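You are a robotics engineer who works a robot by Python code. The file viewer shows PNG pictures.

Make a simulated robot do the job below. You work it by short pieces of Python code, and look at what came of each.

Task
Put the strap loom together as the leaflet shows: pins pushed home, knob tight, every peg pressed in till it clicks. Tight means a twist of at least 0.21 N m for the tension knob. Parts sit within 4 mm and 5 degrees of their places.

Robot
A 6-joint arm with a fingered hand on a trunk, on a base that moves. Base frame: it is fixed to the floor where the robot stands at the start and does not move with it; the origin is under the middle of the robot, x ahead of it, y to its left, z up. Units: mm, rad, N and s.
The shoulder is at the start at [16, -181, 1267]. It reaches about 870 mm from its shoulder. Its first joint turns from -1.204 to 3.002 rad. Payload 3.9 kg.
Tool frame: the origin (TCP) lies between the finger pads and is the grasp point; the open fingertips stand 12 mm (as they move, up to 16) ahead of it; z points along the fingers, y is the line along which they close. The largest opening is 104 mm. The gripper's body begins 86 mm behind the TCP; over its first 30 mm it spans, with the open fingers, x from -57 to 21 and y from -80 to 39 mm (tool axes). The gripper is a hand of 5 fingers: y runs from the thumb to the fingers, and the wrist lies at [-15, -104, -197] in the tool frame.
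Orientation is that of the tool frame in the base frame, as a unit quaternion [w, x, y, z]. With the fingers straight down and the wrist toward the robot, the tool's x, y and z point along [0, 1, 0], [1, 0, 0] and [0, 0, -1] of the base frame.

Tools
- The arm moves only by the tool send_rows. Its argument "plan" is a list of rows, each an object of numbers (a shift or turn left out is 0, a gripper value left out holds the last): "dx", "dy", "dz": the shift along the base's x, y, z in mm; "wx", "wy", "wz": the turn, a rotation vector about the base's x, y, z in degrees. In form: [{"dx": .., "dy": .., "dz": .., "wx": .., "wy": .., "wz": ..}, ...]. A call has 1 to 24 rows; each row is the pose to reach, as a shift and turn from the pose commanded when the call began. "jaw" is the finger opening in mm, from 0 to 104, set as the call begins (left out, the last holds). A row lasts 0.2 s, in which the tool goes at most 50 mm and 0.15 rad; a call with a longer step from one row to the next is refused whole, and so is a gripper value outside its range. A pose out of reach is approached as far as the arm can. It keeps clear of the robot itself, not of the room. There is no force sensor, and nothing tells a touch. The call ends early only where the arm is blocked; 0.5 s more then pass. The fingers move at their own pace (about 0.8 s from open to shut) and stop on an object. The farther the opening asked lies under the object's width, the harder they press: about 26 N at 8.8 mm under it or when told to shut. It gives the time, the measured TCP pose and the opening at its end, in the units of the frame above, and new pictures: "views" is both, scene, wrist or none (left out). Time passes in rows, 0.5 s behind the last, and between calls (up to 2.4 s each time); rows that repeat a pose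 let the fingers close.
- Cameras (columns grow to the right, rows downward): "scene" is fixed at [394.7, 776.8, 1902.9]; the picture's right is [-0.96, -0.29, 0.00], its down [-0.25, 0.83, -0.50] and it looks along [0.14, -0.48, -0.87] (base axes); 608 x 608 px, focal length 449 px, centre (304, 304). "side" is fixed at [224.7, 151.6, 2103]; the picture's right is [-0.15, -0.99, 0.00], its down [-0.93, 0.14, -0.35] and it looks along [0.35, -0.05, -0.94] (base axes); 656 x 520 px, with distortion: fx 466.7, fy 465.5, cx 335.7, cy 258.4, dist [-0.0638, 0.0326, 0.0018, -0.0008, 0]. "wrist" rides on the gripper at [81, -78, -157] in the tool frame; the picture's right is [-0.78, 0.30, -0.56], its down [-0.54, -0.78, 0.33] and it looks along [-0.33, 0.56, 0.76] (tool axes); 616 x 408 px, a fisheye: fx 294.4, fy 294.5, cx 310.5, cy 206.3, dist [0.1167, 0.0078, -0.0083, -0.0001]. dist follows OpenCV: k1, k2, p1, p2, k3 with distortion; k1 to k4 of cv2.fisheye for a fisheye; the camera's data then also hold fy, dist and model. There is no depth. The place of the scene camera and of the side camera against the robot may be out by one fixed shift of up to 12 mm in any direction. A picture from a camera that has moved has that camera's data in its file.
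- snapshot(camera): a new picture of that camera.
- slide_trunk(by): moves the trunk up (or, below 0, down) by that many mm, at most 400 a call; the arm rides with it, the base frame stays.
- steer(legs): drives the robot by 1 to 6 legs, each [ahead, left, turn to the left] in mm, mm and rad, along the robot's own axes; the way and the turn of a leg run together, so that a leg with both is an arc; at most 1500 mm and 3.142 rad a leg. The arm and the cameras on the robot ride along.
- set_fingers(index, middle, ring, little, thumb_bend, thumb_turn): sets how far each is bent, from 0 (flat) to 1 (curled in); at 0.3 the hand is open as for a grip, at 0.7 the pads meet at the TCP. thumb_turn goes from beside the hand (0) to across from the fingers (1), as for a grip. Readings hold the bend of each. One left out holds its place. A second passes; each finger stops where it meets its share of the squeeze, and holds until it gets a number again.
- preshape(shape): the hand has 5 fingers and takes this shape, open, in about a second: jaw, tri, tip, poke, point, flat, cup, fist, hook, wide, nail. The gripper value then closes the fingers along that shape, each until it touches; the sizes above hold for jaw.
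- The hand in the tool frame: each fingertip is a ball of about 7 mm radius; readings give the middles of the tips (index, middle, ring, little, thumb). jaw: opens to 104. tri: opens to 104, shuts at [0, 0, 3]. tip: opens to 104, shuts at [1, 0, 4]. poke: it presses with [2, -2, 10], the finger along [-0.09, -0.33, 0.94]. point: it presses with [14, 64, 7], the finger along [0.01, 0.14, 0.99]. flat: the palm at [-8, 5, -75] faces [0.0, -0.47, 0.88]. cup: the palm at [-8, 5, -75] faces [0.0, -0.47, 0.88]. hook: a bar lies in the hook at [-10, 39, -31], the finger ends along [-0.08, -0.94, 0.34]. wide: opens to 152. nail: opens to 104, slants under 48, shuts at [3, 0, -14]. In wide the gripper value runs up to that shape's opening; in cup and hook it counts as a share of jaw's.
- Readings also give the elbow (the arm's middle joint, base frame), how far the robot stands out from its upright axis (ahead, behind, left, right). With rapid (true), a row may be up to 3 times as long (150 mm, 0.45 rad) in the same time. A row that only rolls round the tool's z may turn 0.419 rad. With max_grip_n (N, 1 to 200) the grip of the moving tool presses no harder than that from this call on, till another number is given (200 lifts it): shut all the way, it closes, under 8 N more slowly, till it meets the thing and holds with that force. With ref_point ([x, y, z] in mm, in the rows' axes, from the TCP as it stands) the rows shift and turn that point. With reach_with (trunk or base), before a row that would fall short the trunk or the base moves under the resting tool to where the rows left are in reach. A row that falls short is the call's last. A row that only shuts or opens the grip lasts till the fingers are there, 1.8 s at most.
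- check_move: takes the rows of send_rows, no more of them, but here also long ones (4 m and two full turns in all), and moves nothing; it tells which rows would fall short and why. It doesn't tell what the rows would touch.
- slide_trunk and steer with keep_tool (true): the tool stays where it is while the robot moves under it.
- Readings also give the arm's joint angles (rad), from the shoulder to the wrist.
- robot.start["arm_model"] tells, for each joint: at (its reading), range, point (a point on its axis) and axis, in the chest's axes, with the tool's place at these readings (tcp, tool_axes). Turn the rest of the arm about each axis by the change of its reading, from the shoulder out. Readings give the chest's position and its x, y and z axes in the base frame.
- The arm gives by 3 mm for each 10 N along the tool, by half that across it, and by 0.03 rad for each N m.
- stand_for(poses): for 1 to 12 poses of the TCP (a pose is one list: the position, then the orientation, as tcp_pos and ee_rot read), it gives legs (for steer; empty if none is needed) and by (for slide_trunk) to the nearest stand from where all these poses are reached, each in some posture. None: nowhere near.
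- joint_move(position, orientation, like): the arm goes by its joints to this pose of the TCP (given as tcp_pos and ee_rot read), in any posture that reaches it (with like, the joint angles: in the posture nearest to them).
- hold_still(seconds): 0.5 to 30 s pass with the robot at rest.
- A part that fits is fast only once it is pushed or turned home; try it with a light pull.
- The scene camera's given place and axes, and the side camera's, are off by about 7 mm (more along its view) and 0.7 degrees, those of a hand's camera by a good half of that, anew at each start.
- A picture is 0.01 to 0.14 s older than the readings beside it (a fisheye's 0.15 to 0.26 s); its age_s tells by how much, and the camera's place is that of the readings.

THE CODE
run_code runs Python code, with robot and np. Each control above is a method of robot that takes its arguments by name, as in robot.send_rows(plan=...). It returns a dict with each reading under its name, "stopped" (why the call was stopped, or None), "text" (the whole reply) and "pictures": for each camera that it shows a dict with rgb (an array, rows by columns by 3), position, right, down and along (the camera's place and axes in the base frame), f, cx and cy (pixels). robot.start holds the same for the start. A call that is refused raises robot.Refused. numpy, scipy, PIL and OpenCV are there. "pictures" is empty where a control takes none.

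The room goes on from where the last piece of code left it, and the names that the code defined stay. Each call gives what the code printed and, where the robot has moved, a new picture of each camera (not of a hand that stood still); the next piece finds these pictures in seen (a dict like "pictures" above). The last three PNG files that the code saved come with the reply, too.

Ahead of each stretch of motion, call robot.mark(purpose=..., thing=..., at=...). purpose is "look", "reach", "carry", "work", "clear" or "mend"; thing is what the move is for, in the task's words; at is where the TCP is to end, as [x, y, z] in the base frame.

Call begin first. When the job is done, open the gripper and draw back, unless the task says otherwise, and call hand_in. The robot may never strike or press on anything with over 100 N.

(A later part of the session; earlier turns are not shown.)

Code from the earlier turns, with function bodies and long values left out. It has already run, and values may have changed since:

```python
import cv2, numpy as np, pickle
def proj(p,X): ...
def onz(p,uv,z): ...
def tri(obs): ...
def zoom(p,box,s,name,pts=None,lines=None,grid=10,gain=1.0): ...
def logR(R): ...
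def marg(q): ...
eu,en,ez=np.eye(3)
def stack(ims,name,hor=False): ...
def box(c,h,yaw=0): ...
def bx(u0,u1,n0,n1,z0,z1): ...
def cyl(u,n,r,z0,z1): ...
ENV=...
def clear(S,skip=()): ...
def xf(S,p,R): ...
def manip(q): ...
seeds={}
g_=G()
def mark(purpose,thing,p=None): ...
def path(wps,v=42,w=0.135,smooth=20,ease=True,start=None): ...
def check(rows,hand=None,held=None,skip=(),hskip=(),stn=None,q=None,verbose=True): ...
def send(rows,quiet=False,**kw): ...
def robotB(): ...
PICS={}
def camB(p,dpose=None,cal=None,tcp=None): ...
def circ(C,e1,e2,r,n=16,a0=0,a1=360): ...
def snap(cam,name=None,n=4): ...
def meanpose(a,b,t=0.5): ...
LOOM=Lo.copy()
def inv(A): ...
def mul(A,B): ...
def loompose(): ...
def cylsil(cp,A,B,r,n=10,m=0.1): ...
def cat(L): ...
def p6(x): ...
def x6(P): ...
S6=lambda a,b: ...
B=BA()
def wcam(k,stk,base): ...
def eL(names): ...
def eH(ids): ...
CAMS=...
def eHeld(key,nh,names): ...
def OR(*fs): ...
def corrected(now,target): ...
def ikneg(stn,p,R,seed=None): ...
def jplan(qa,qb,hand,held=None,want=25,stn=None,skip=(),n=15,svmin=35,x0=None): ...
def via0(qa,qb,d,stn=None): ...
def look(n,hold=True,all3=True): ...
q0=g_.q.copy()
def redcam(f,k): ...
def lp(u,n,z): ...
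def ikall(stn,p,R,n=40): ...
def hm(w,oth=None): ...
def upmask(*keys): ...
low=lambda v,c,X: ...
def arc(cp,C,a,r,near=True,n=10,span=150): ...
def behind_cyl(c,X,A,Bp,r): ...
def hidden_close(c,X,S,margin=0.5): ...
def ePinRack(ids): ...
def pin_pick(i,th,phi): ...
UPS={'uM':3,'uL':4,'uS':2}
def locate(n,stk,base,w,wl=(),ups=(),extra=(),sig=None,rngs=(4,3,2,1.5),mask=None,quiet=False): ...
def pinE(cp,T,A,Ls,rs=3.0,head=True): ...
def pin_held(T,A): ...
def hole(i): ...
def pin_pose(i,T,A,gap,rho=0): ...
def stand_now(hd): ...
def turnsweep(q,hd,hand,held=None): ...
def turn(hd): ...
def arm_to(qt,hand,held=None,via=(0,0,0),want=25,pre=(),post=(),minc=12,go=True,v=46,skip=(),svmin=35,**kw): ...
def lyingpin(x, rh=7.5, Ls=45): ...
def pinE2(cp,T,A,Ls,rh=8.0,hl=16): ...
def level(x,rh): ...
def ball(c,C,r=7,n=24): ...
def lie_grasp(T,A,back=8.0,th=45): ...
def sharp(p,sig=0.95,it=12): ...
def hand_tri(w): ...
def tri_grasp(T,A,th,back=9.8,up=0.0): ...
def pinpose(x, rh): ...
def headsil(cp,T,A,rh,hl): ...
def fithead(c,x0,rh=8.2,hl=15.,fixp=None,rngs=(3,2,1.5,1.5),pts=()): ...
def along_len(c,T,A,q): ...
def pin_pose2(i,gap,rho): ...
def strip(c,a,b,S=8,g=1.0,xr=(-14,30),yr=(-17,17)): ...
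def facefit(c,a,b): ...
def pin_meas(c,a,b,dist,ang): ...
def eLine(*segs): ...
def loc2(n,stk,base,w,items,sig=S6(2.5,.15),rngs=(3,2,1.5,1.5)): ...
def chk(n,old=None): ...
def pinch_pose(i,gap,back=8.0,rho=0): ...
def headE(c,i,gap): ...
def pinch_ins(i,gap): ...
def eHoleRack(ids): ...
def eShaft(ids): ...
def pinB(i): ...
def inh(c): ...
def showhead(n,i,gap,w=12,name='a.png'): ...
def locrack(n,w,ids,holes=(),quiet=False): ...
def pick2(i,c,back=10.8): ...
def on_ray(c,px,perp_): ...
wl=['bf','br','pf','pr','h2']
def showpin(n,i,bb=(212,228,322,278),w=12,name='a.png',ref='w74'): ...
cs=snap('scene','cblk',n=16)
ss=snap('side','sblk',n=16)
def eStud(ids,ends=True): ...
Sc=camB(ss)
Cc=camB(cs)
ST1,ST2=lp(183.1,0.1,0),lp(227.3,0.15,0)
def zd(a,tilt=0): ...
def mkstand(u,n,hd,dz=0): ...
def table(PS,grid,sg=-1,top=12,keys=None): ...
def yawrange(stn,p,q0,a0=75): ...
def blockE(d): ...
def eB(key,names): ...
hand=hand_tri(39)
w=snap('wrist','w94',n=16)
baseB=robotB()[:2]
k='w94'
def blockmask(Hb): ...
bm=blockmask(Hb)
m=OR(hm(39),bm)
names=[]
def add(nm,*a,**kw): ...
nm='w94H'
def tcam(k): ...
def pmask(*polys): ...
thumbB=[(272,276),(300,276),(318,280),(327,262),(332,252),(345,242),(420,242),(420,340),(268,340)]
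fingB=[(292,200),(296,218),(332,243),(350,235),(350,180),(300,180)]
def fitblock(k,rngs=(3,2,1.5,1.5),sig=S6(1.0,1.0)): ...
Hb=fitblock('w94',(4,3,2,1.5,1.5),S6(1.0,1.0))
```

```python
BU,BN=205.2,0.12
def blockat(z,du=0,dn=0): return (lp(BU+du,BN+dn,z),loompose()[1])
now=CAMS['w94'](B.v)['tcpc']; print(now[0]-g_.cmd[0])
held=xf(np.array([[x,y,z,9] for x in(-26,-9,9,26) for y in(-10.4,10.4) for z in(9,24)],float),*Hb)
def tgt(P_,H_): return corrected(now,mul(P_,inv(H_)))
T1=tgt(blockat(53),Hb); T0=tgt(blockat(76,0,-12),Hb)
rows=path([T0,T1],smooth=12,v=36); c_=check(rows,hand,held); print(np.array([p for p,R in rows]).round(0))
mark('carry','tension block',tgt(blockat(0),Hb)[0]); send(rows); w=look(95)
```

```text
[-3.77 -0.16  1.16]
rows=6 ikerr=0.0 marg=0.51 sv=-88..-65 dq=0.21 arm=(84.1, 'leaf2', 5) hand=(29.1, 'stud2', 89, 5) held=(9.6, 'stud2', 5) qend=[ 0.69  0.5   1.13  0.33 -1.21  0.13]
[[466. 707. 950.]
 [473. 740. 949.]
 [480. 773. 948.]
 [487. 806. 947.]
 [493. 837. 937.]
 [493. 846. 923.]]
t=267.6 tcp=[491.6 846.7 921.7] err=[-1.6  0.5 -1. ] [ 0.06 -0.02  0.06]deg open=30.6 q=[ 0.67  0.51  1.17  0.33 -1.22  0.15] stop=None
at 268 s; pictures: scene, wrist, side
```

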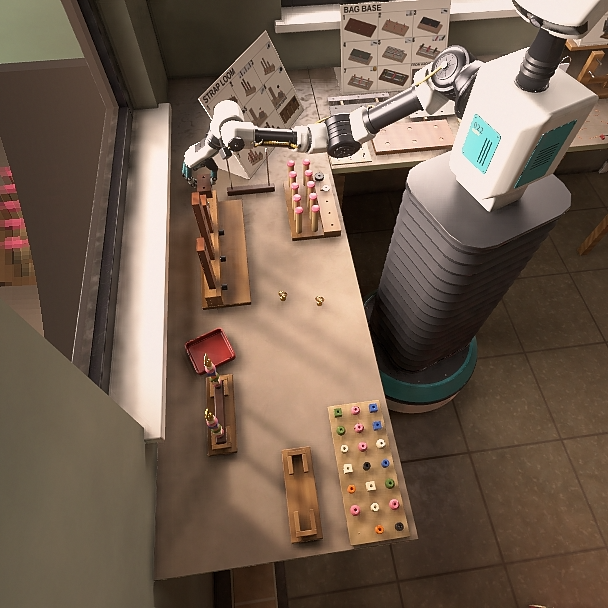

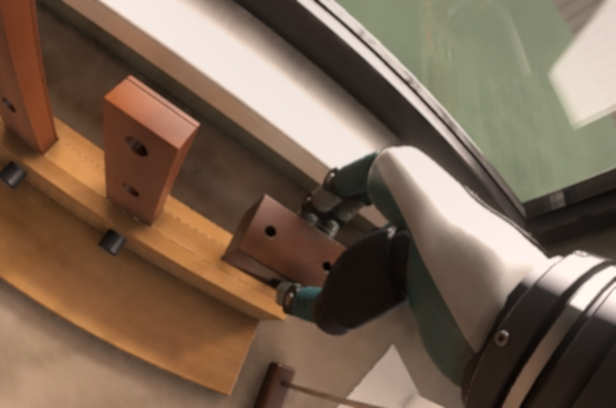

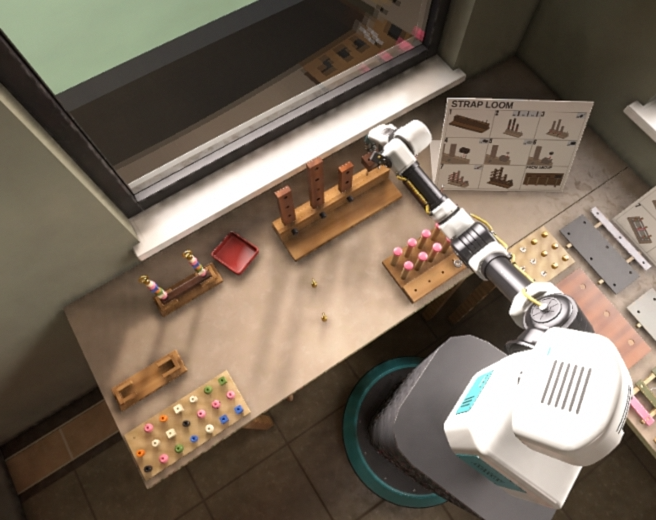

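```python
blockP=[(218,260),(244,207),(265,190),(350,243),(330,300),(275,293)]
handP=[(268,276),(318,280),(345,242),(296,218),(300,185),(335,165),(380,145),(420,140),(616,250),(616,408),(440,408),(405,320),(330,340),(275,320)]
def locB(n,rngs=(4,3,2,1.5),sig=S6(1.5,.15),posts=('uS','uL'),pm=None,extra=()):
    k='w%d'%n; CAMS[k]=wcam(k,'st10',baseB); B.sg['d'+k]=sig; names=[]; m=pm or pmask(blockP,handP)
    def add(nm,*a,**kw): B.obs=[o for o in B.obs if o['name']!=nm]; B.add(nm,*a,**kw); names.append(nm)
    add(k+'L',CAMS[k],eL(['bf','bb','pf','pr','br']),OR(m,*upmask(*UPS)))
    for uk in posts:
        add(k+uk[1].lower(),CAMS[k],eHeld(uk,UPS[uk],['fl','fr','ft','bt','br','elt','ert']),OR(m,low)); add(k+{'L':'x','M':'y','S':'z'}[uk[1]],redcam(CAMS[k],k),eHeld(uk,UPS[uk],['h*']),m)
    for ch,f,mm in extra: add(k+ch,CAMS[k],f,mm)
    B.solve(['d'+k],only=names,rngs=rngs); tp=CAMS[k](B.v)['tcpc']
    print(k,'tcp',tp[0].round(1),'-cmd',(tp[0]-g_.cmd[0]).round(1),np.degrees(logR(tp[1]@g_.cmd[1].T)).round(2),'d',B.v['d'+k][:3].round(2),'sd',B.sd['d'+k][:3].round(2)); return tp,names
def inloom(P_): 
    Q=mul(inv(loompose()),P_); return Q[0],np.degrees(logR(Q[1]))
w=snap('wrist','w95',n=16)
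now,names=locB(95); Hb=fitblock('w95',sig=S6(.5,.5))
print('block',inloom(mul(now,Hb)))
B.draw(names,(0,60,330,408),3.2,'a.png',gain=1.3)
```

```text
w95L:81/0.11 w95s:67/0.31 w95z:32/0.23 w95l:31/0.22 w95x:12/0.11
w95 tcp [489.9 846.2 922.7] -cmd [-3.3 -0.  -0. ] [ 0.16 -0.12 -0.08] d [ 0.78 -0.52  0.72] sd [0.07 0.14 0.19]
w95H:60/0.19
block in hand [ 8.7  -1.88 23.82] [-0.14 -0.64  0.7 ] [0.15 0.19 0.36] [0.33 0.25 0.35]
block (array([205.85,   0.62,  51.98]), array([ 0.03, -0.2 , -0.06]))
at 268 s; pictures: a.png
```

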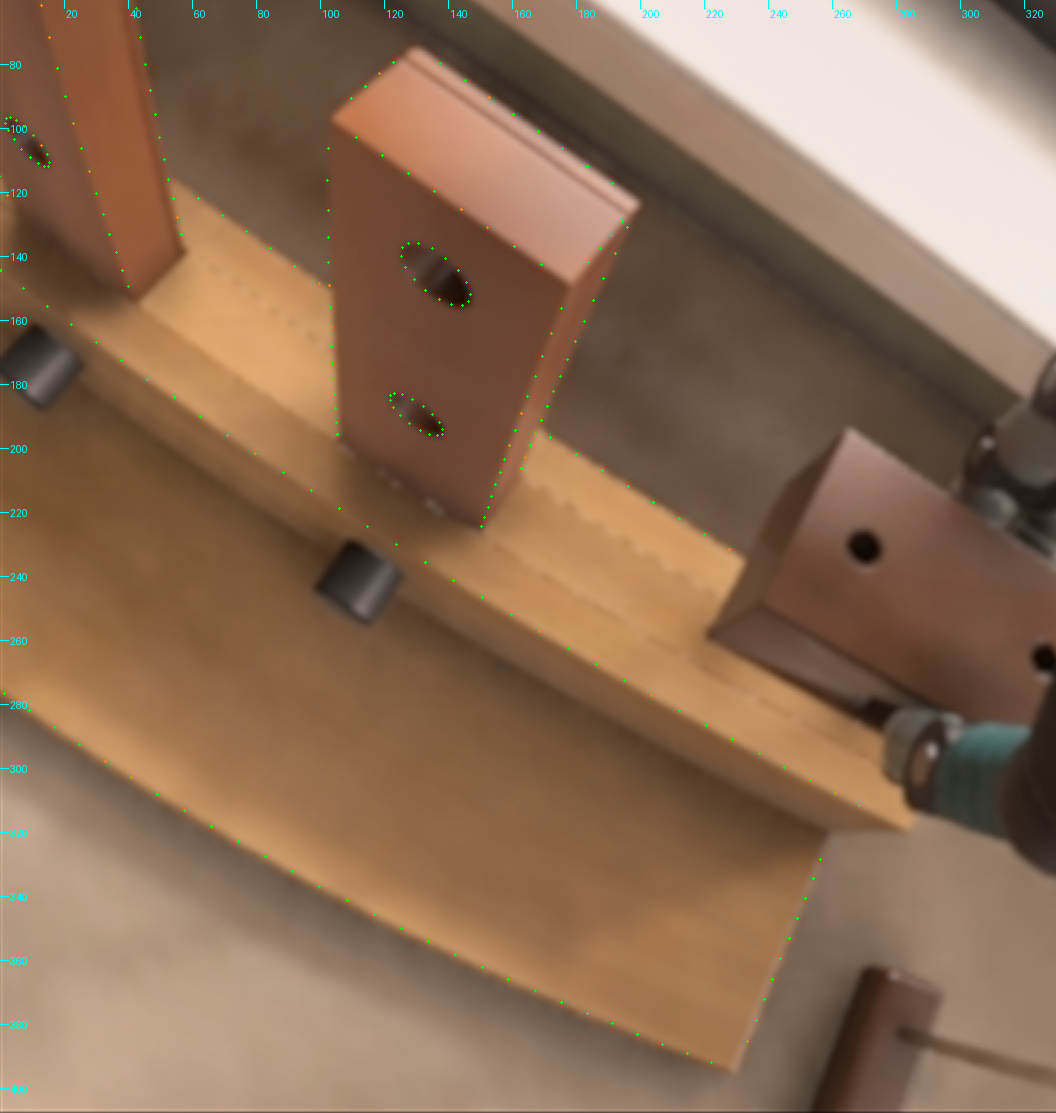

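```python
BU=205.35
rows=[tgt(blockat(z),Hb) for z in(48,45,42.5,40)]
send(rows); w=look(96); w=snap('wrist','w96',n=12)
now,names=locB(96); H2=fitblock('w96',sig=S6(.5,.5)); print('block',inloom(mul(now,H2)))
```

```text
t=269.9 tcp=[491.5 846.7 910.5] err=[-1.2  1.  -0.2] [ 0.18 -0.15 -0.16]deg open=30.6 q=[ 0.66  0.5   1.15  0.33 -1.19  0.14] stop=None
w96L:80/0.11 w96s:67/0.30 w96z:32/0.19 w96l:29/0.28 w96x:9/0.24
w96 tcp [489.8 845.7 911.6] -cmd [-2.9  0.1  0.9] [ 0.21 -0.27 -0.16] d [1.12 0.41 0.42] sd [0.07 0.13 0.17]
w96H:62/0.22
block in hand [ 8.95 -1.89 23.61] [-0.18 -0.15  0.84] [0.15 0.19 0.36] [0.32 0.24 0.35]
block (array([205.49,   0.2 ,  41.14]), array([ 0.09,  0.35, -0.22]))
at 270 s; pictures: scene, wrist, side
```

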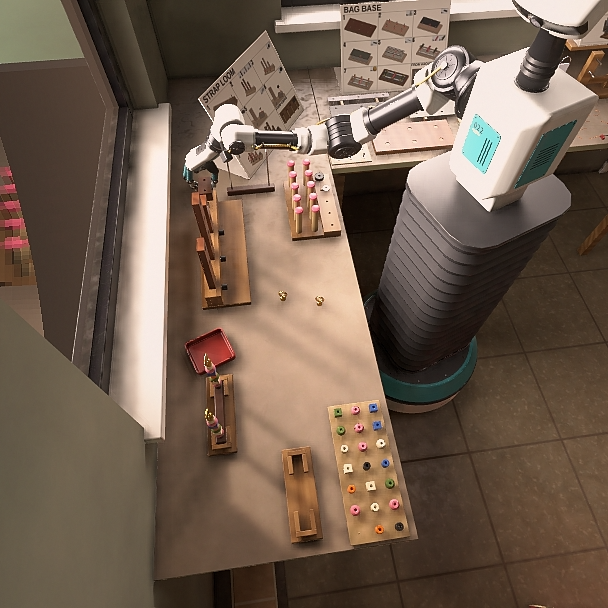

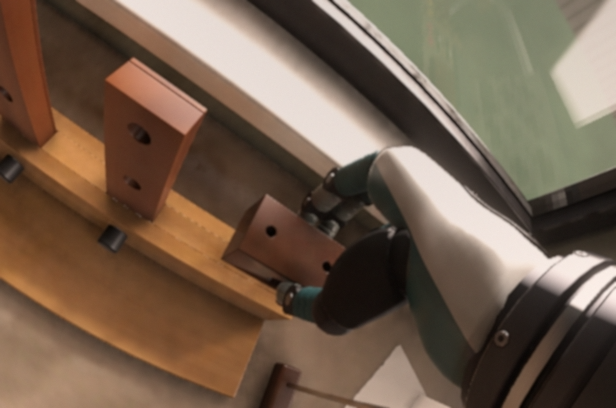

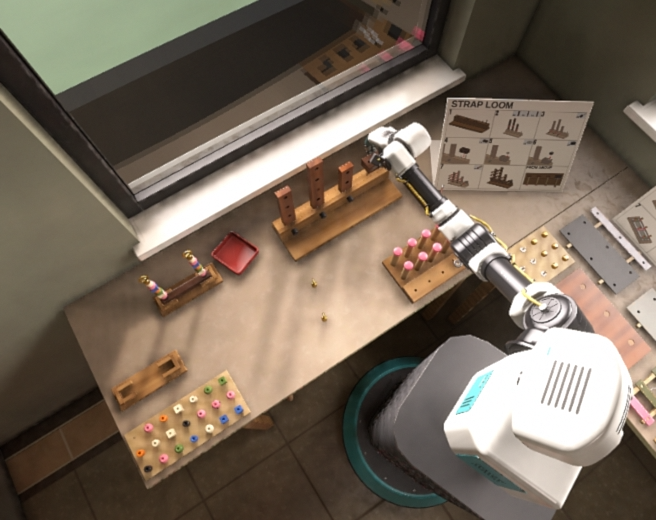

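```python
Hb=meanpose(Hb,H2)
def stage(zs,lim=2.2,**kw):
    e0=g_.p[2]-g_.cmd[0][2]; send([tgt(blockat(z),Hb) for z in zs],**kw); e1=g_.p[2]-g_.cmd[0][2]
    if e1-e0>lim: raise RuntimeError('lag %.1f'%(e1-e0))
now0=(now[0].copy(),now[1].copy()); cmd0=g_.cmd
def tgt(P_,H_): return mul(mul(mul(P_,inv(H_)),inv(now0)),cmd0)
stage((38,35)); stage((29,24.5,21.5,18.5))
w=look(97); now,names=locB(97); H2=fitblock('w97',sig=S6(.5,.5)); print('block',inloom(mul(now,H2)))
```

```text
t=271.3 tcp=[490.5 845.8 905.1] err=[-1.9  0.2  0.4] [ 0.15 -0.12 -0.3 ]deg open=30.6 q=[ 0.66  0.5   1.14  0.32 -1.18  0.14] stop=None
t=272.4 tcp=[492.6 846.2 889.6] err=[0.2 0.6 1.4] [ 0.15 -0.12 -0.3 ]deg open=30.5 q=[ 0.65  0.48  1.1   0.32 -1.13  0.14] stop=None
w97L:76/0.14 w97s:69/0.34 w97z:32/0.31 w97l:24/0.36 w97x:2/0.55
w97 tcp [489.3 845.8 890. ] -cmd [-3.1  0.1  1.9] [ 0.31 -0.2  -0.37] d [0.09 0.61 0.36] sd [0.06 0.12 0.15]
w97H:60/0.18
block in hand [ 8.84 -2.14 23.58] [-0.28 -0.14  0.74] [0.15 0.2  0.36] [0.32 0.25 0.36]
block (array([205.15,   0.  ,  19.59]), array([ 0.22,  0.32, -0.17]))
at 273 s; pictures: scene, wrist, side
```

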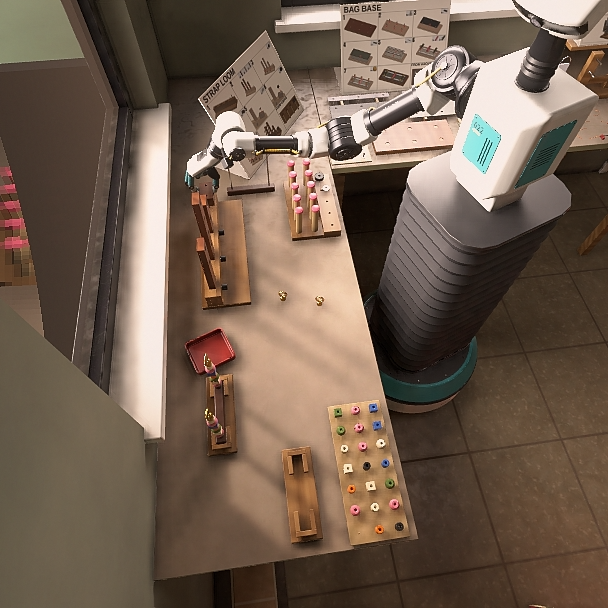

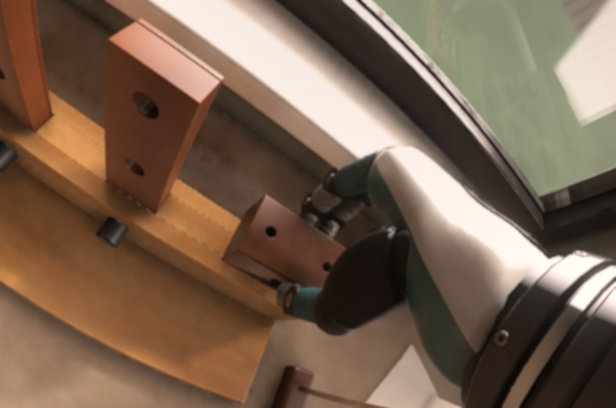

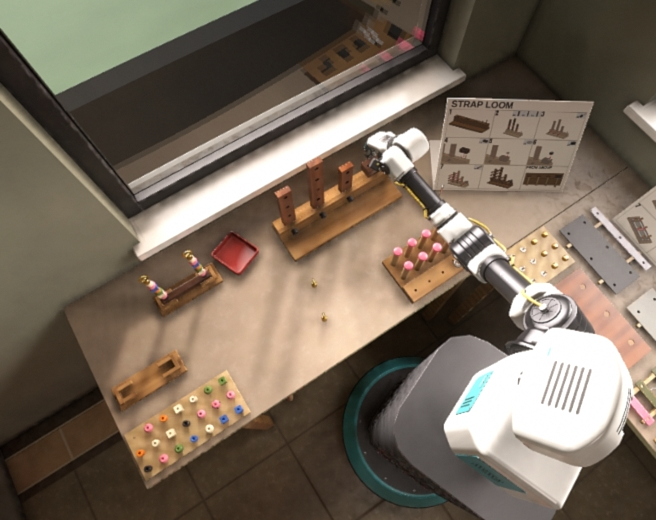

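```python
stage((15,12)); stage((6,1,-2,-4),lim=9)
w=look(98); now,names=locB(98); H2=fitblock('w98',sig=S6(.7,.7)); print('block',inloom(mul(now,H2)))
stack([zoom(sharp(w),(200,180,360,330),5,None,gain=1.6),B.draw(['w98H'],(200,180,360,330),5,None,gain=1.6)],'b.png',hor=True)
```

```text
t=273.7 tcp=[490.5 846.2 882.1] err=[-1.9  0.5  0.4] [ 0.15 -0.12 -0.3 ]deg open=30.5 q=[ 0.65  0.48  1.08  0.32 -1.11  0.13] stop=None
t=274.8 tcp=[491.7 846.6 868.9] err=[-0.7  0.9  3.2] [ 0.41 -0.09 -0.31]deg open=30.5 q=[ 0.65  0.47  1.04  0.31 -1.07  0.12] stop=None
w98L:69/0.12 w98s:55/0.32 w98z:31/0.28 w98l:18/0.31 w98x:0/-1.00
w98 tcp [489.3 846.  870. ] -cmd [-3.1  0.3  4.3] [ 0.44 -0.23 -0.31] d [-0.38 -0.04 -0.25] sd [0.06 0.11 0.15]
w98H:56/0.21
block in hand [ 8.79 -1.83 23.71] [-0.54 -0.37  0.48] [0.16 0.26 0.44] [0.39 0.27 0.47]
block (array([205.18,   0.58,  -0.63]), array([0.62, 0.05, 0.14]))
at 275 s; pictures: scene, wrist, side, b.png
```

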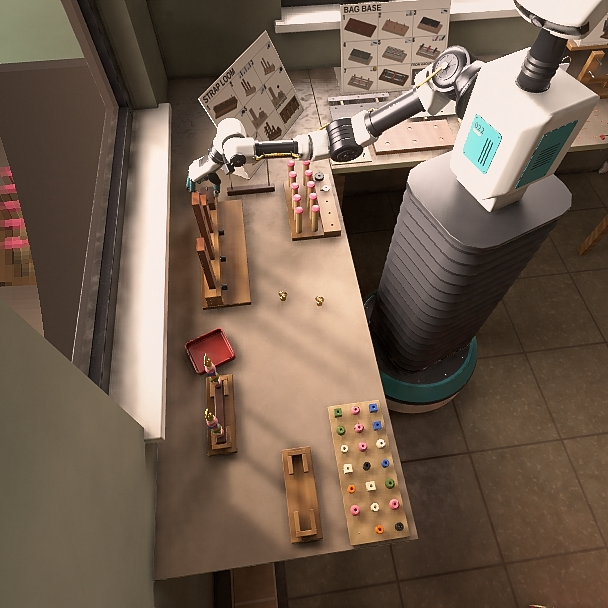

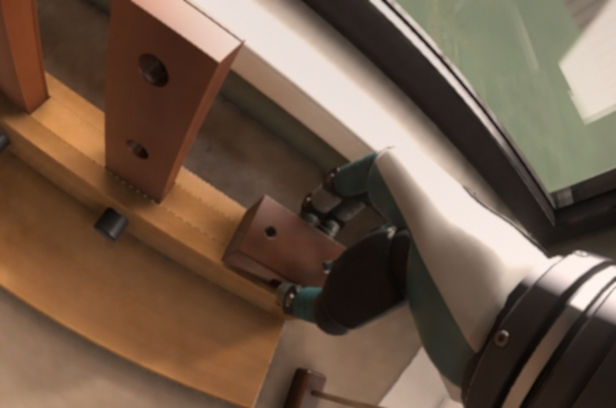

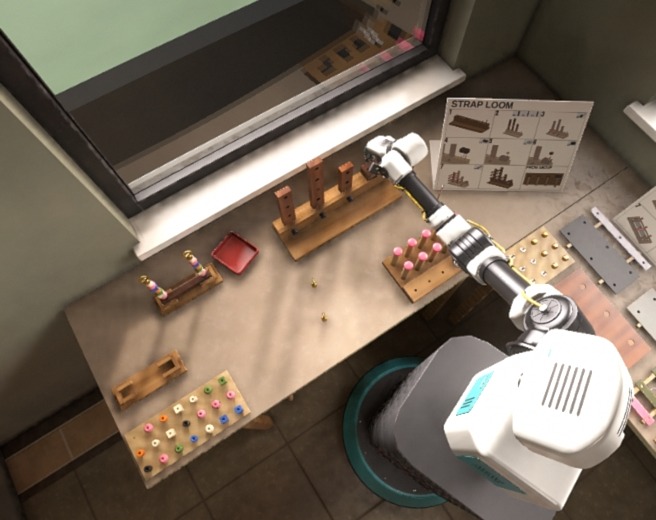

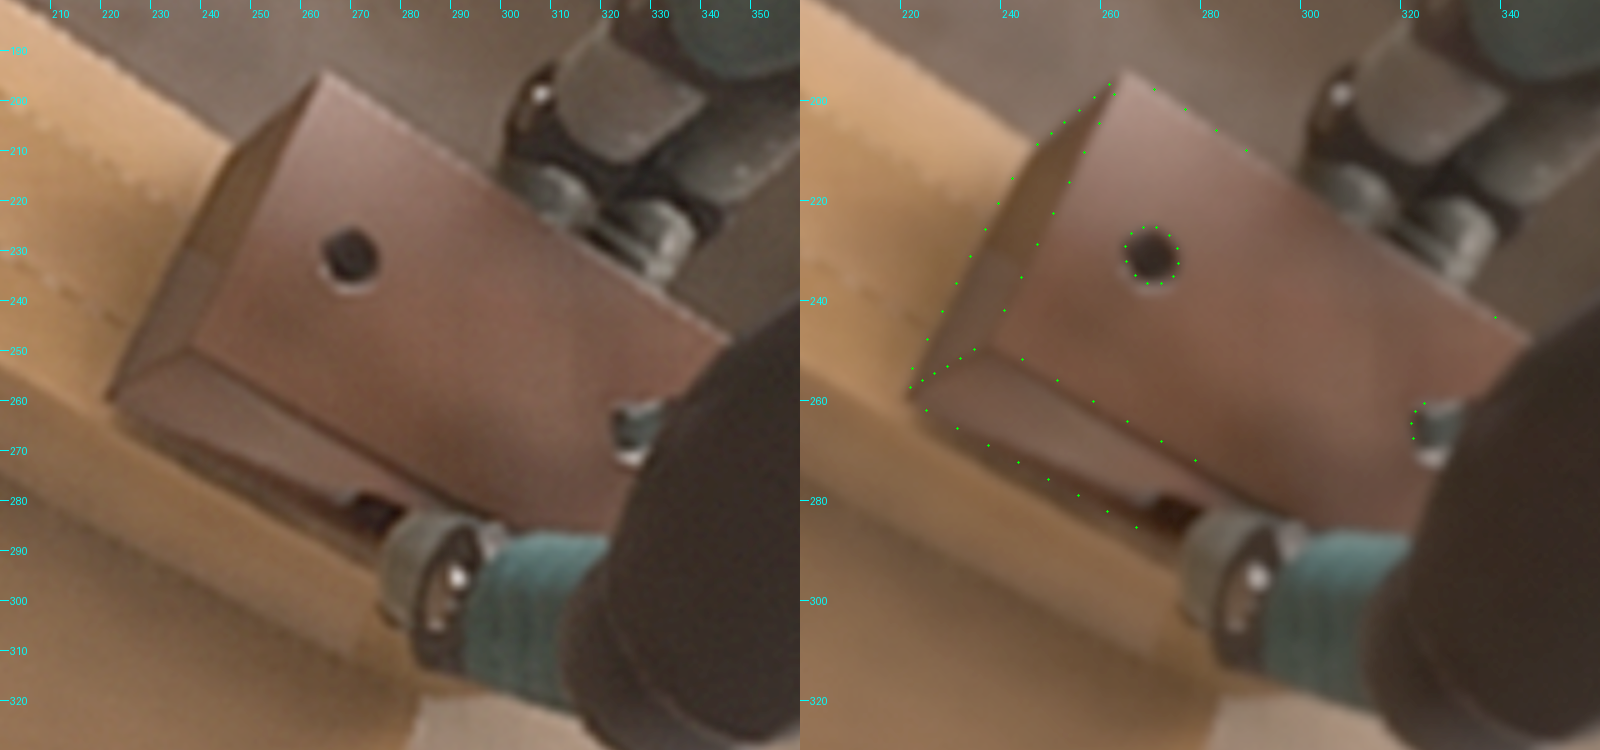

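```python
ENV['block']=box(lp(205.25,0.1,16.4),[34.6,19.4,16.4],LOOM[3])
obsW=[('w70',(236.5,344.5)),('w71',(281.0,358.3)),('w80',(229.5,296.0)),('w81',(276.3,316.3))]
obsK=[('w70',(254.2,371.0)),('w71',(293.8,384.3)),('w80',(249.8,334.0)),('w81',(290.3,351.8))]
cams={k:CAMS[k](B.v) for k in('w70','w71','w80','w81','w82','w72')}; cams['s']=Sc; cams['c']=Cc
stack([zoom(ss,(445,238,485,278),15,None,gain=1.3,grid=5),zoom(cs,(305,162,345,202),15,None,gain=1.3,grid=5)],'a.png',hor=True)
print(tri([(cams[k],u) for k,u in obsW])); print(tri([(cams[k],u) for k,u in obsK]))
```

```text
(array([520.16, 461.44, 823.26]), [array([0.2, 0.4]), array([ 0.1, -0. ]), array([0.1, 0.1]), array([-0.5, -0.5])])
(array([576.01, 478.66, 826.91]), [array([0.1, 0.5]), array([-0.1, -0.4]), array([-0.1, -0.2]), array([0.1, 0. ])])
at 275 s; pictures: a.png
```

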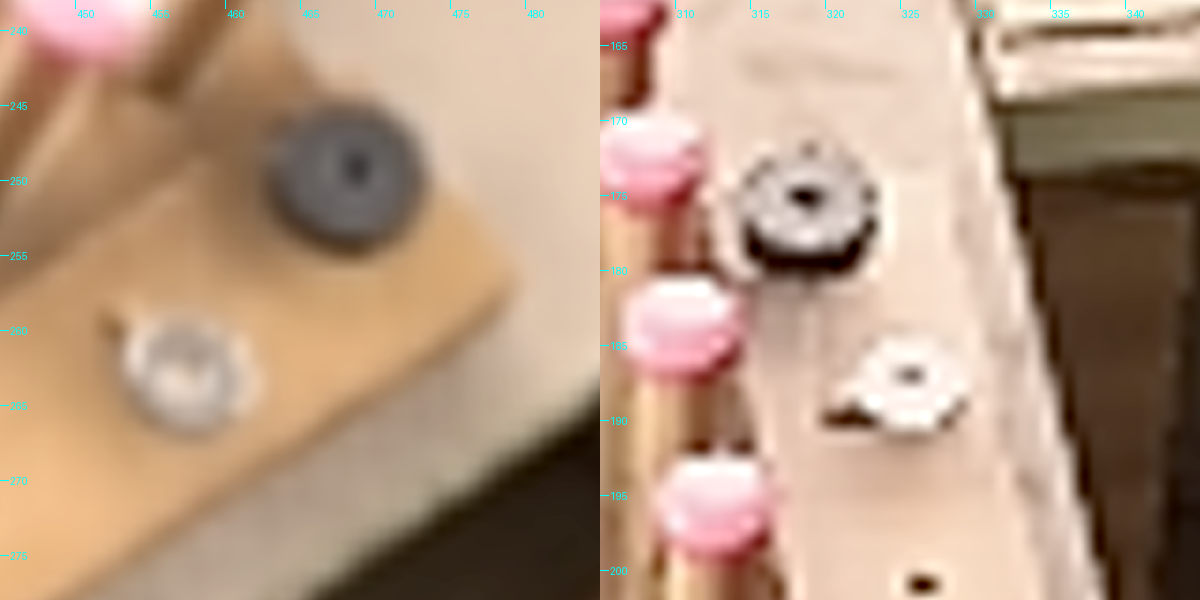

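```python
obsW+= [('s',(457.4,262.9)),('c',(325.7,187.3))]; obsK+=[('s',(468.6,249.1)),('c',(318.5,175.2))]
W0,e=tri([(cams[k],u) for k,u in obsW]); K0,e2=tri([(cams[k],u) for k,u in obsK]); print(W0,e,K0,e2)
B.par('wsh',[*W0,12,2],[3,3,3,1,.5]); B.par('knb',[*K0,15,K0[2]-812.4],[3,3,3,1,1])
def eDisc(key,side=True,hole_r=None):
    def f(v,c):
        d=v[key]; T=d[:3]; A=T-ez*d[4]; cp=c['position']
        L=[arc(cp,T,ez,d[3],False,12,170),arc(cp,A,ez,d[3],True,12,170)]
        if side: L+=[arc(cp,T,ez,d[3],True,10,150)]+cylsil(cp,A,T,d[3],4,0.2)
        if hole_r: L+=[circ(T,eu,en,hole_r,8)]
        return cat(L)
    return f
nm=[]
for k in('w70','w71','w80','w81','w82','w72'):
    for ch,f in(('W',eDisc('wsh',False)),('K',eDisc('knb',True))):
        B.obs=[o for o in B.obs if o['name']!=k+ch]; B.add(k+ch,CAMS[k],f); nm.append(k+ch)
for k,p in(('sb',ss),('cb',cs)):
    for ch,f in(('W',eDisc('wsh',False)),('K',eDisc('knb',False))):
        B.obs=[o for o in B.obs if o['name']!=k+ch]; B.add(k+ch,(lambda p:lambda v:camB(p,cal=v))(p),f); nm.append(k+ch)
B.solve(['wsh','knb'],only=nm,rngs=(2,1.5,1.2,1.2)); B.pr('wsh','knb')
stack([B.draw(['w80W','w80K'],(205,270,270,355),10,None,gain=1.5),B.draw(['w81W','w81K'],(250,290,315,375),10,None,gain=1.5)],'a.png',hor=True)
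for k,pts in(('w80',[(213,299),(232,279),(214,303)]),('w81',[(258,319),(274,296),(259,323)]),('w70',[(222,347),(238,326),(223,351)])): print(k,onz(cams[k],pts,812.4).round(1).tolist())
```

```text
[523.73 464.41 821.52] [array([0.6, 0.2]), array([-0.2, -0.4]), array([0.7, 0.9]), array([-0.7, -0.1]), array([-0. ,  0.1]), array([-0. ,  0.2])] [577.77 480.14 826.12] [array([0.2, 0.2]), array([-0.3, -0.7]), array([ 0.1, -0.1]), array([-0. , -0.1]), array([ 0.1, -0.1]), array([ 0.1, -0. ])]
w70W:19/0.33 w70K:31/0.09 w71W:18/0.18 w71K:31/0.19 w80W:22/0.29 w80K:29/0.16 w81W:20/0.33 w81K:32/0.12 w82W:19/0.30 w82K:32/0.13 w72W:18/0.17 w72K:31/0.17 sbW:17/0.46 sbK:24/0.09 cbW:19/0.17 cbK:24/0.30
wsh [522.78 464.71 822.63  11.27   1.28] +- [0.38 0.33 0.21 0.17 0.22]
knb [577.07 479.57 826.64  15.3   12.69] +- [0.36 0.26 0.14 0.08 0.16]
w80 [[521.4, 454.2, 812.4], [520.4, 482.1, 812.4], [525.7, 454.5, 812.4]]
w81 [[521.0, 454.1, 812.4], [519.5, 481.0, 812.4], [525.8, 455.0, 812.4]]
w70 [[520.8, 454.3, 812.4], [519.8, 482.0, 812.4], [526.3, 454.6, 812.4]]
at 275 s; pictures: a.png
```

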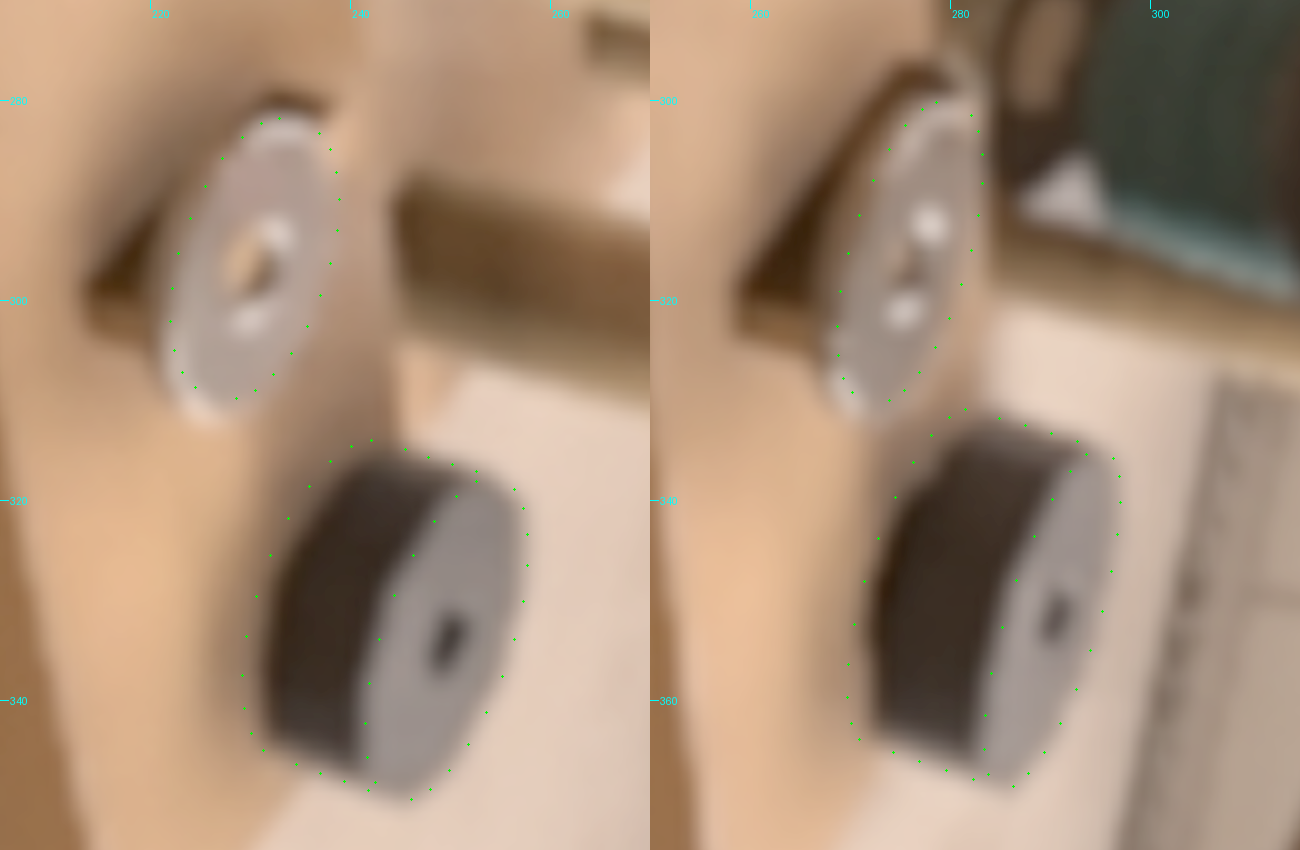

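```python
WSH=np.array([523.3,464.6,821.5]); KNB=np.array([577.2,479.7,826.5])
ENV['washer']=cyl(*WSH[:2],12,820.4,822.4); ENV['wbar']=bx(520.5,526,454,482.3,812,820.4); ENV['knob']=cyl(*KNB[:2],15.2,812,826.6); print(ENV['rack'])
for hd in(20.5,10,0,-10):
    stn=stand_now(hd)
    for a in(0,15,30,45):
        s=''
        for P in(WSH+[0,0,3.5],WSH+[0,0,50],WSH+[0,0,100],KNB+[0,0,-2],KNB+[0,0,50]):
            q=ikneg(stn,P,zd(a),seeds.get(('wp',-1))); s+=' | '+('none' if q is None else '%.2f %d %d'%(marg(q),manip(q),clear(stn.arm(q))[0]))
            if P[2]<826 and P[0]<530: q0=q
        print(hd,a,s,None if q0 is None else q0.round(2))
```

```text
(array([474.41, 470.05, 796.  ]), array([127.,  27.,  15.]), np.float64(0.008726646259971648))
20.5 0  | none | none | none | 0.03 -49 71 | none None
20.5 15  | 0.15 -64 91 | none | none | 0.20 -46 93 | 0.10 -16 140 [-0.37  0.28  2.15 -0.39 -1.85  1.67]
20.5 30  | 0.31 -60 113 | 0.17 -42 113 | none | 0.32 -38 111 | none [-0.48  0.33  2.21 -0.36 -1.68  1.53]
20.5 45  | 0.26 -52 128 | 0.11 -29 154 | none | 0.29 -20 122 | none [-0.61  0.45  2.26 -0.28 -1.49  1.45]
10 0  | 0.12 -90 56 | none | none | 0.10 -81 50 | none [-0.09  0.02  1.94 -0.65 -1.89  1.56]
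10 15  | 0.28 -85 75 | 0.14 -76 107 | none | 0.25 -76 69 | 0.09 -61 98 [-0.18  0.03  2.02 -0.62 -1.73  1.36]
10 30  | 0.42 -80 97 | 0.27 -68 125 | 0.10 -57 123 | 0.41 -70 92 | 0.24 -51 100 [-0.26  0.07  2.1  -0.54 -1.59  1.18]
10 45  | 0.35 -73 115 | 0.22 -59 110 | 0.10 -45 104 | 0.38 -62 109 | 0.23 -39 127 [-0.35  0.16  2.17 -0.41 -1.45  1.02]
0 0  | 0.23 -101 50 | 0.17 -95 90 | 0.06 -88 138 | 0.24 -101 43 | 0.10 -93 91 [ 0.02 -0.18  1.81 -0.84 -1.74  1.4 ]
0 15  | 0.23 -94 67 | 0.21 -88 103 | 0.19 -81 149 | 0.37 -94 59 | 0.23 -86 102 [-0.06 -0.17  1.9  -0.79 -1.59  1.17]
0 30  | 0.26 -88 87 | 0.24 -81 120 | 0.22 -73 163 | 0.49 -88 79 | 0.33 -77 118 [-0.13 -0.14  1.99 -0.68 -1.46  0.95]
0 45  | 0.32 -83 109 | 0.31 -75 140 | 0.23 -65 175 | 0.49 -82 101 | 0.36 -68 105 [-0.19 -0.08  2.07 -0.51 -1.37  0.73]
-10 0  | 0.05 -102 47 | 0.02 -97 89 | none | 0.22 -108 40 | 0.20 -104 91 [ 0.09 -0.35  1.68 -0.98 -1.59  1.3 ]
-10 15  | 0.05 -94 63 | 0.01 -90 102 | none | 0.23 -99 55 | 0.21 -96 101 [ 0.02 -0.35  1.78 -0.92 -1.44  1.05]
-10 30  | 0.07 -88 83 | 0.03 -84 119 | none | 0.27 -94 74 | 0.25 -89 117 [-0.04 -0.33  1.87 -0.79 -1.33  0.78]
-10 45  | 0.12 -85 104 | 0.08 -80 139 | 0.04 -73 183 | 0.33 -90 95 | 0.32 -83 135 [-0.08 -0.28  1.96 -0.6  -1.27  0.51]
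at 275 s; pictures: none, as the robot has not moved
```

```python
for hd in(4,7,10,13):
    stn=stand_now(hd); print('heading',hd)
    for a in(40,60,75,90):
        s=''
        for z in(42,60,110):
            q=ikneg(stn,ST2+[0,0,z],zd(a),seeds.get(('k2',-1))); s+=' | '+('none' if q is None else '%.2f %d %d'%(marg(q),manip(q),clear(stn.arm(q))[0]))
        print('  ',a,s,None if q is None else q.round(2))
    q=ikneg(stn,ST2+[0,0,45],zd(75),seeds.get(('k2',-1)))
    if q is not None: print('   range',yawrange(stn,ST2+[0,0,45],q))
for hd in(20.5,26,32):
    stn=stand_now(hd); q=ikneg(stn,ST2+[0,0,45],zd(75),seeds.get(('k2',-1))); print(hd,'range',yawrange(stn,ST2+[0,0,45],q))
```

```text
heading 4
   40  | none | none | 0.25 -18 71 [ 1.22  0.01  0.28 -0.56 -1.13  1.09]
   60  | 0.33 -24 87 | 0.44 -35 93 | 0.45 -51 99 [ 1.06  0.05  0.65 -0.33 -1.14  0.62]
   75  | 0.48 -36 92 | 0.49 -44 98 | 0.49 -58 121 [ 1.02  0.09  0.75 -0.13 -1.13  0.29]
   90  | 0.49 -32 65 | 0.54 -41 71 | 0.54 -55 99 [ 1.03  0.14  0.76  0.09 -1.13 -0.03]
   range [60, 95]
heading 7
   40  | none | 0.17 -11 68 | 0.45 -37 68 [ 1.12  0.06  0.49 -0.52 -1.23  1.04]
   60  | 0.50 -41 86 | 0.51 -48 92 | 0.51 -60 99 [ 1.    0.11  0.76 -0.3  -1.2   0.61]
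   75  | 0.55 -50 92 | 0.55 -56 98 | 0.55 -67 121 [ 0.97  0.15  0.85 -0.09 -1.18  0.3 ]
   90  | 0.59 -47 65 | 0.60 -53 71 | 0.60 -64 99 [ 0.98  0.2   0.86  0.13 -1.18 -0.01]
   range [50, 105]
heading 10
   40  | 0.31 -23 67 | 0.42 -33 64 | 0.52 -49 67 [ 1.05  0.12  0.62 -0.48 -1.29  1.01]
   60  | 0.56 -53 86 | 0.56 -59 92 | 0.57 -68 99 [ 0.95  0.17  0.85 -0.26 -1.25  0.61]
   75  | 0.61 -61 92 | 0.61 -65 98 | 0.62 -74 121 [ 0.92  0.22  0.93 -0.05 -1.22  0.32]
   90  | 0.65 -58 65 | 0.66 -62 71 | 0.67 -71 99 [ 0.92  0.27  0.95  0.16 -1.22  0.02]
   range [40, 110]
heading 13
   40  | 0.48 -39 65 | 0.56 -46 63 | 0.58 -58 66 [ 0.99  0.18  0.73 -0.43 -1.34  1.  ]
   60  | 0.62 -62 86 | 0.63 -67 92 | 0.64 -75 100 [ 0.89  0.23  0.94 -0.21 -1.29  0.62]
   75  | 0.67 -69 93 | 0.67 -73 98 | 0.69 -79 121 [ 0.86  0.29  1.01 -0.01 -1.26  0.34]
   90  | 0.72 -66 65 | 0.73 -69 71 | 0.74 -76 99 [ 0.86  0.34  1.03  0.21 -1.25  0.05]
   range [35, 120]
20.5 range [20, 130]
26 range [10, 135]
32 range [10, 145]
at 275 s; pictures: none, as the robot has not moved
```

```python
st7=stand_now(7); hand=hand_tri(40)
qwh=ikneg(st7,WSH+[3,0,30],zd(15),seeds[('wp',-1)]); qmid=st7.ik(np.array([505,570,950.]),zd(52),qwh)[0]; print(qwh,qmid,g_.stn.fk(qmid)[0])
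Pup=(g_.cmd[0]+ez*3.5,g_.cmd[1])
cm=g_.cmd; g_.cmd=Pup
rows1=arm_to(qmid,hand_tri(54),pre=[(Pup[0]+ez*48,Pup[1])],go=False,skip=('block','stud1','stud2')); g_.cmd=cm
print(np.array([p for p,R in rows1]).round(0)); print(turnsweep(qmid,7,hand_tri(54)))
wp=jplan(qmid,qwh,hand,stn=st7,want=22,x0=via0(qmid,qwh,(0,-30,40),st7),skip=('washer','wbar'))
rows2=path(wp,start=st7.fk(qmid),smooth=10,w=.145,v=44); check(rows2,hand,stn=st7,q=qmid); print(np.array([p for p,R in rows2]).round(0))
```

```text
[-0.11 -0.02  2.05 -0.67 -1.76  1.24] [ 0.2   0.09  2.11 -0.36 -1.79  0.63] [391.18 619.11 950.  ]
rows=8 ikerr=0.0 marg=0.22 sv=-97..-72 dq=0.19 arm=(72.6, 'leaf2', 0) hand=(36.6, 'pgh10', 89, 7) held=(1000000000.0,) qend=[ 0.19  0.1   2.1  -0.35 -1.79  0.64]
[[492. 846. 894.]
 [478. 827. 919.]
 [454. 793. 922.]
 [435. 757. 926.]
 [419. 719. 931.]
 [406. 680. 937.]
 [397. 640. 944.]
 [393. 620. 947.]]
(38.6, 'pgh13')
rows=7 ikerr=0.0 marg=0.20 sv=-84..-69 dq=0.12 arm=(90.1, 'pgh00', 6) hand=(16.7, 'knob', 90, 6) held=(1000000000.0,) qend=[-0.11 -0.02  2.05 -0.67 -1.76  1.24]
[[518. 556. 945.]
 [531. 531. 940.]
 [533. 508. 936.]
 [530. 489. 927.]
 [525. 475. 906.]
 [525. 467. 870.]
 [526. 465. 852.]]
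at 275 s; pictures: none, as the robot has not moved
```

```python
mark('clear','tension block',Pup[0]+ez*48)
send([Pup],jaw=54)
w=look(99,hold=False,all3=False)
send(rows1[:2],quiet=True); mark('reach','washer',WSH+[0,0,3.5]); send(rows1[2:],jaw=36)
turn(7)
w=look(100)
```

```text
t=276.7 tcp=[489.4 846.9 868.7] err=[-3.   1.2 -0.5] [ 0.21 -0.21 -0.3 ]deg open=54.3 q=[ 0.65  0.47  1.05  0.31 -1.08  0.13] stop=None
t=280.2 tcp=[391.4 623.  948.9] err=[-1.6  2.8  1.6] [-0.17 -0.19 -0.24]deg open=36.2 q=[ 0.2   0.09  2.1  -0.37 -1.79  0.62] stop=None
t=281.6 tcp=[506.9 573.1 948.3] err=[0. 0. 0.] [0. 0. 0.]deg open=36.2 q=[ 0.2   0.09  2.1  -0.37 -1.79  0.62] stop=None
robot [240.6 109.6   7.5]
at 282 s; pictures: scene, wrist, side
```

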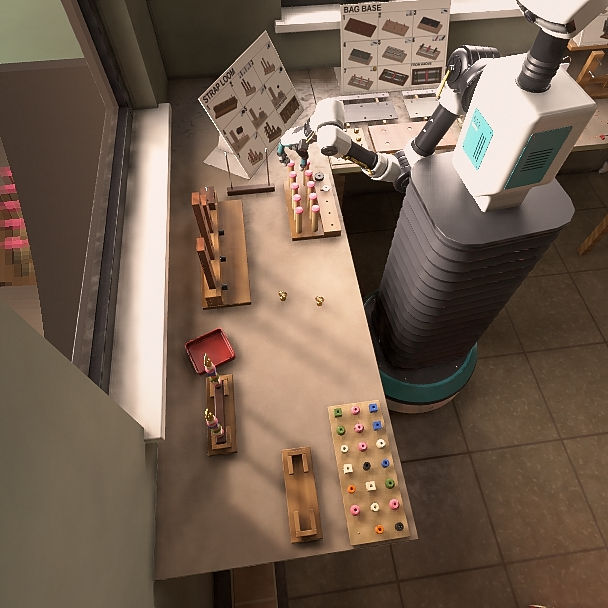

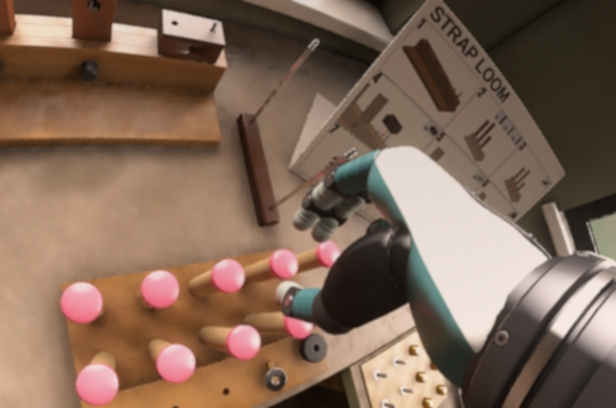

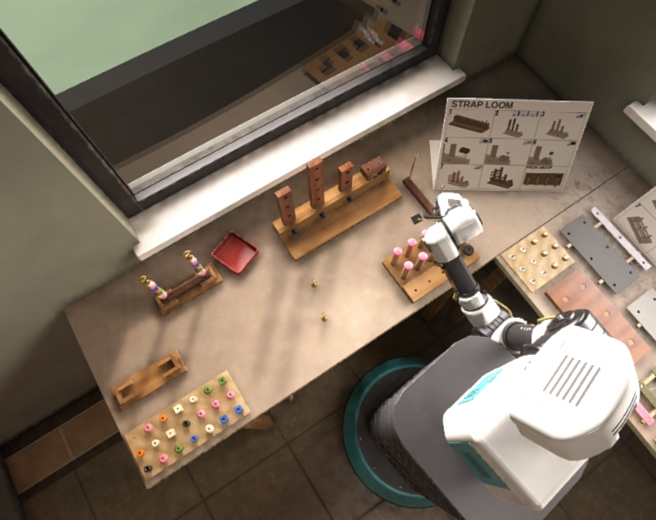

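```python
w=snap('wrist','w100',n=16); k='w100'
base11=robotB()[:2]; B.par('st11',B.v['st10'],[3,3,2,.3]); CAMS[k]=wcam(k,'st11',base11); names=[]
def add(nm,*a,**kw): B.obs=[o for o in B.obs if o['name']!=nm]; B.add(nm,*a,**kw); names.append(nm)
m=hm(36)
add(k+'L',CAMS[k],eL(['bf','pf','pfb','pr','br']),OR(m,*upmask(*UPS)))
add(k+'s',CAMS[k],eHeld('uS',2,['fl','fr']),OR(m,low))
add(k+'P',CAMS[k],eH([(0,0),(0,1),(0,2),(1,0),(1,1),(1,2),(1,3)]),m)
add(k+'O',CAMS[k],eHoleRack([2]),m)
B.solve(['st11','d'+k],only=names,rngs=(6,4,3,2,1.5)); B.pr('st11','d'+k)
add(k+'W',CAMS[k],eDisc('wsh',False,3.3)); add(k+'K',CAMS[k],eDisc('knb',False,2.6),m)
B.draw(names,(0,0,360,408),2.8,'a.png',gain=1.3)
stack([zoom(sharp(w),(250,325,340,400),8,None,gain=1.6),B.draw([k+'W',k+'K'],(250,325,340,400),8,None,gain=1.6)],'b.png',hor=True)
zoom(sharp(w),(150,0,235,75),10,'c.png',gain=1.6)
```

```text
w100L:105/0.28 w100s:10/0.54 w100P:71/0.51 w100O:5/0.88
st11 [-0.43 -0.64 -0.61  0.05] +- [1.02 0.81 0.7  0.1 ]
dw100 [ 0.13 -0.02 -0.13  0.06  0.08  0.03] +- [0.68 0.68 0.66 0.05 0.06 0.09]
at 282 s; pictures: a.png, b.png, c.png
```

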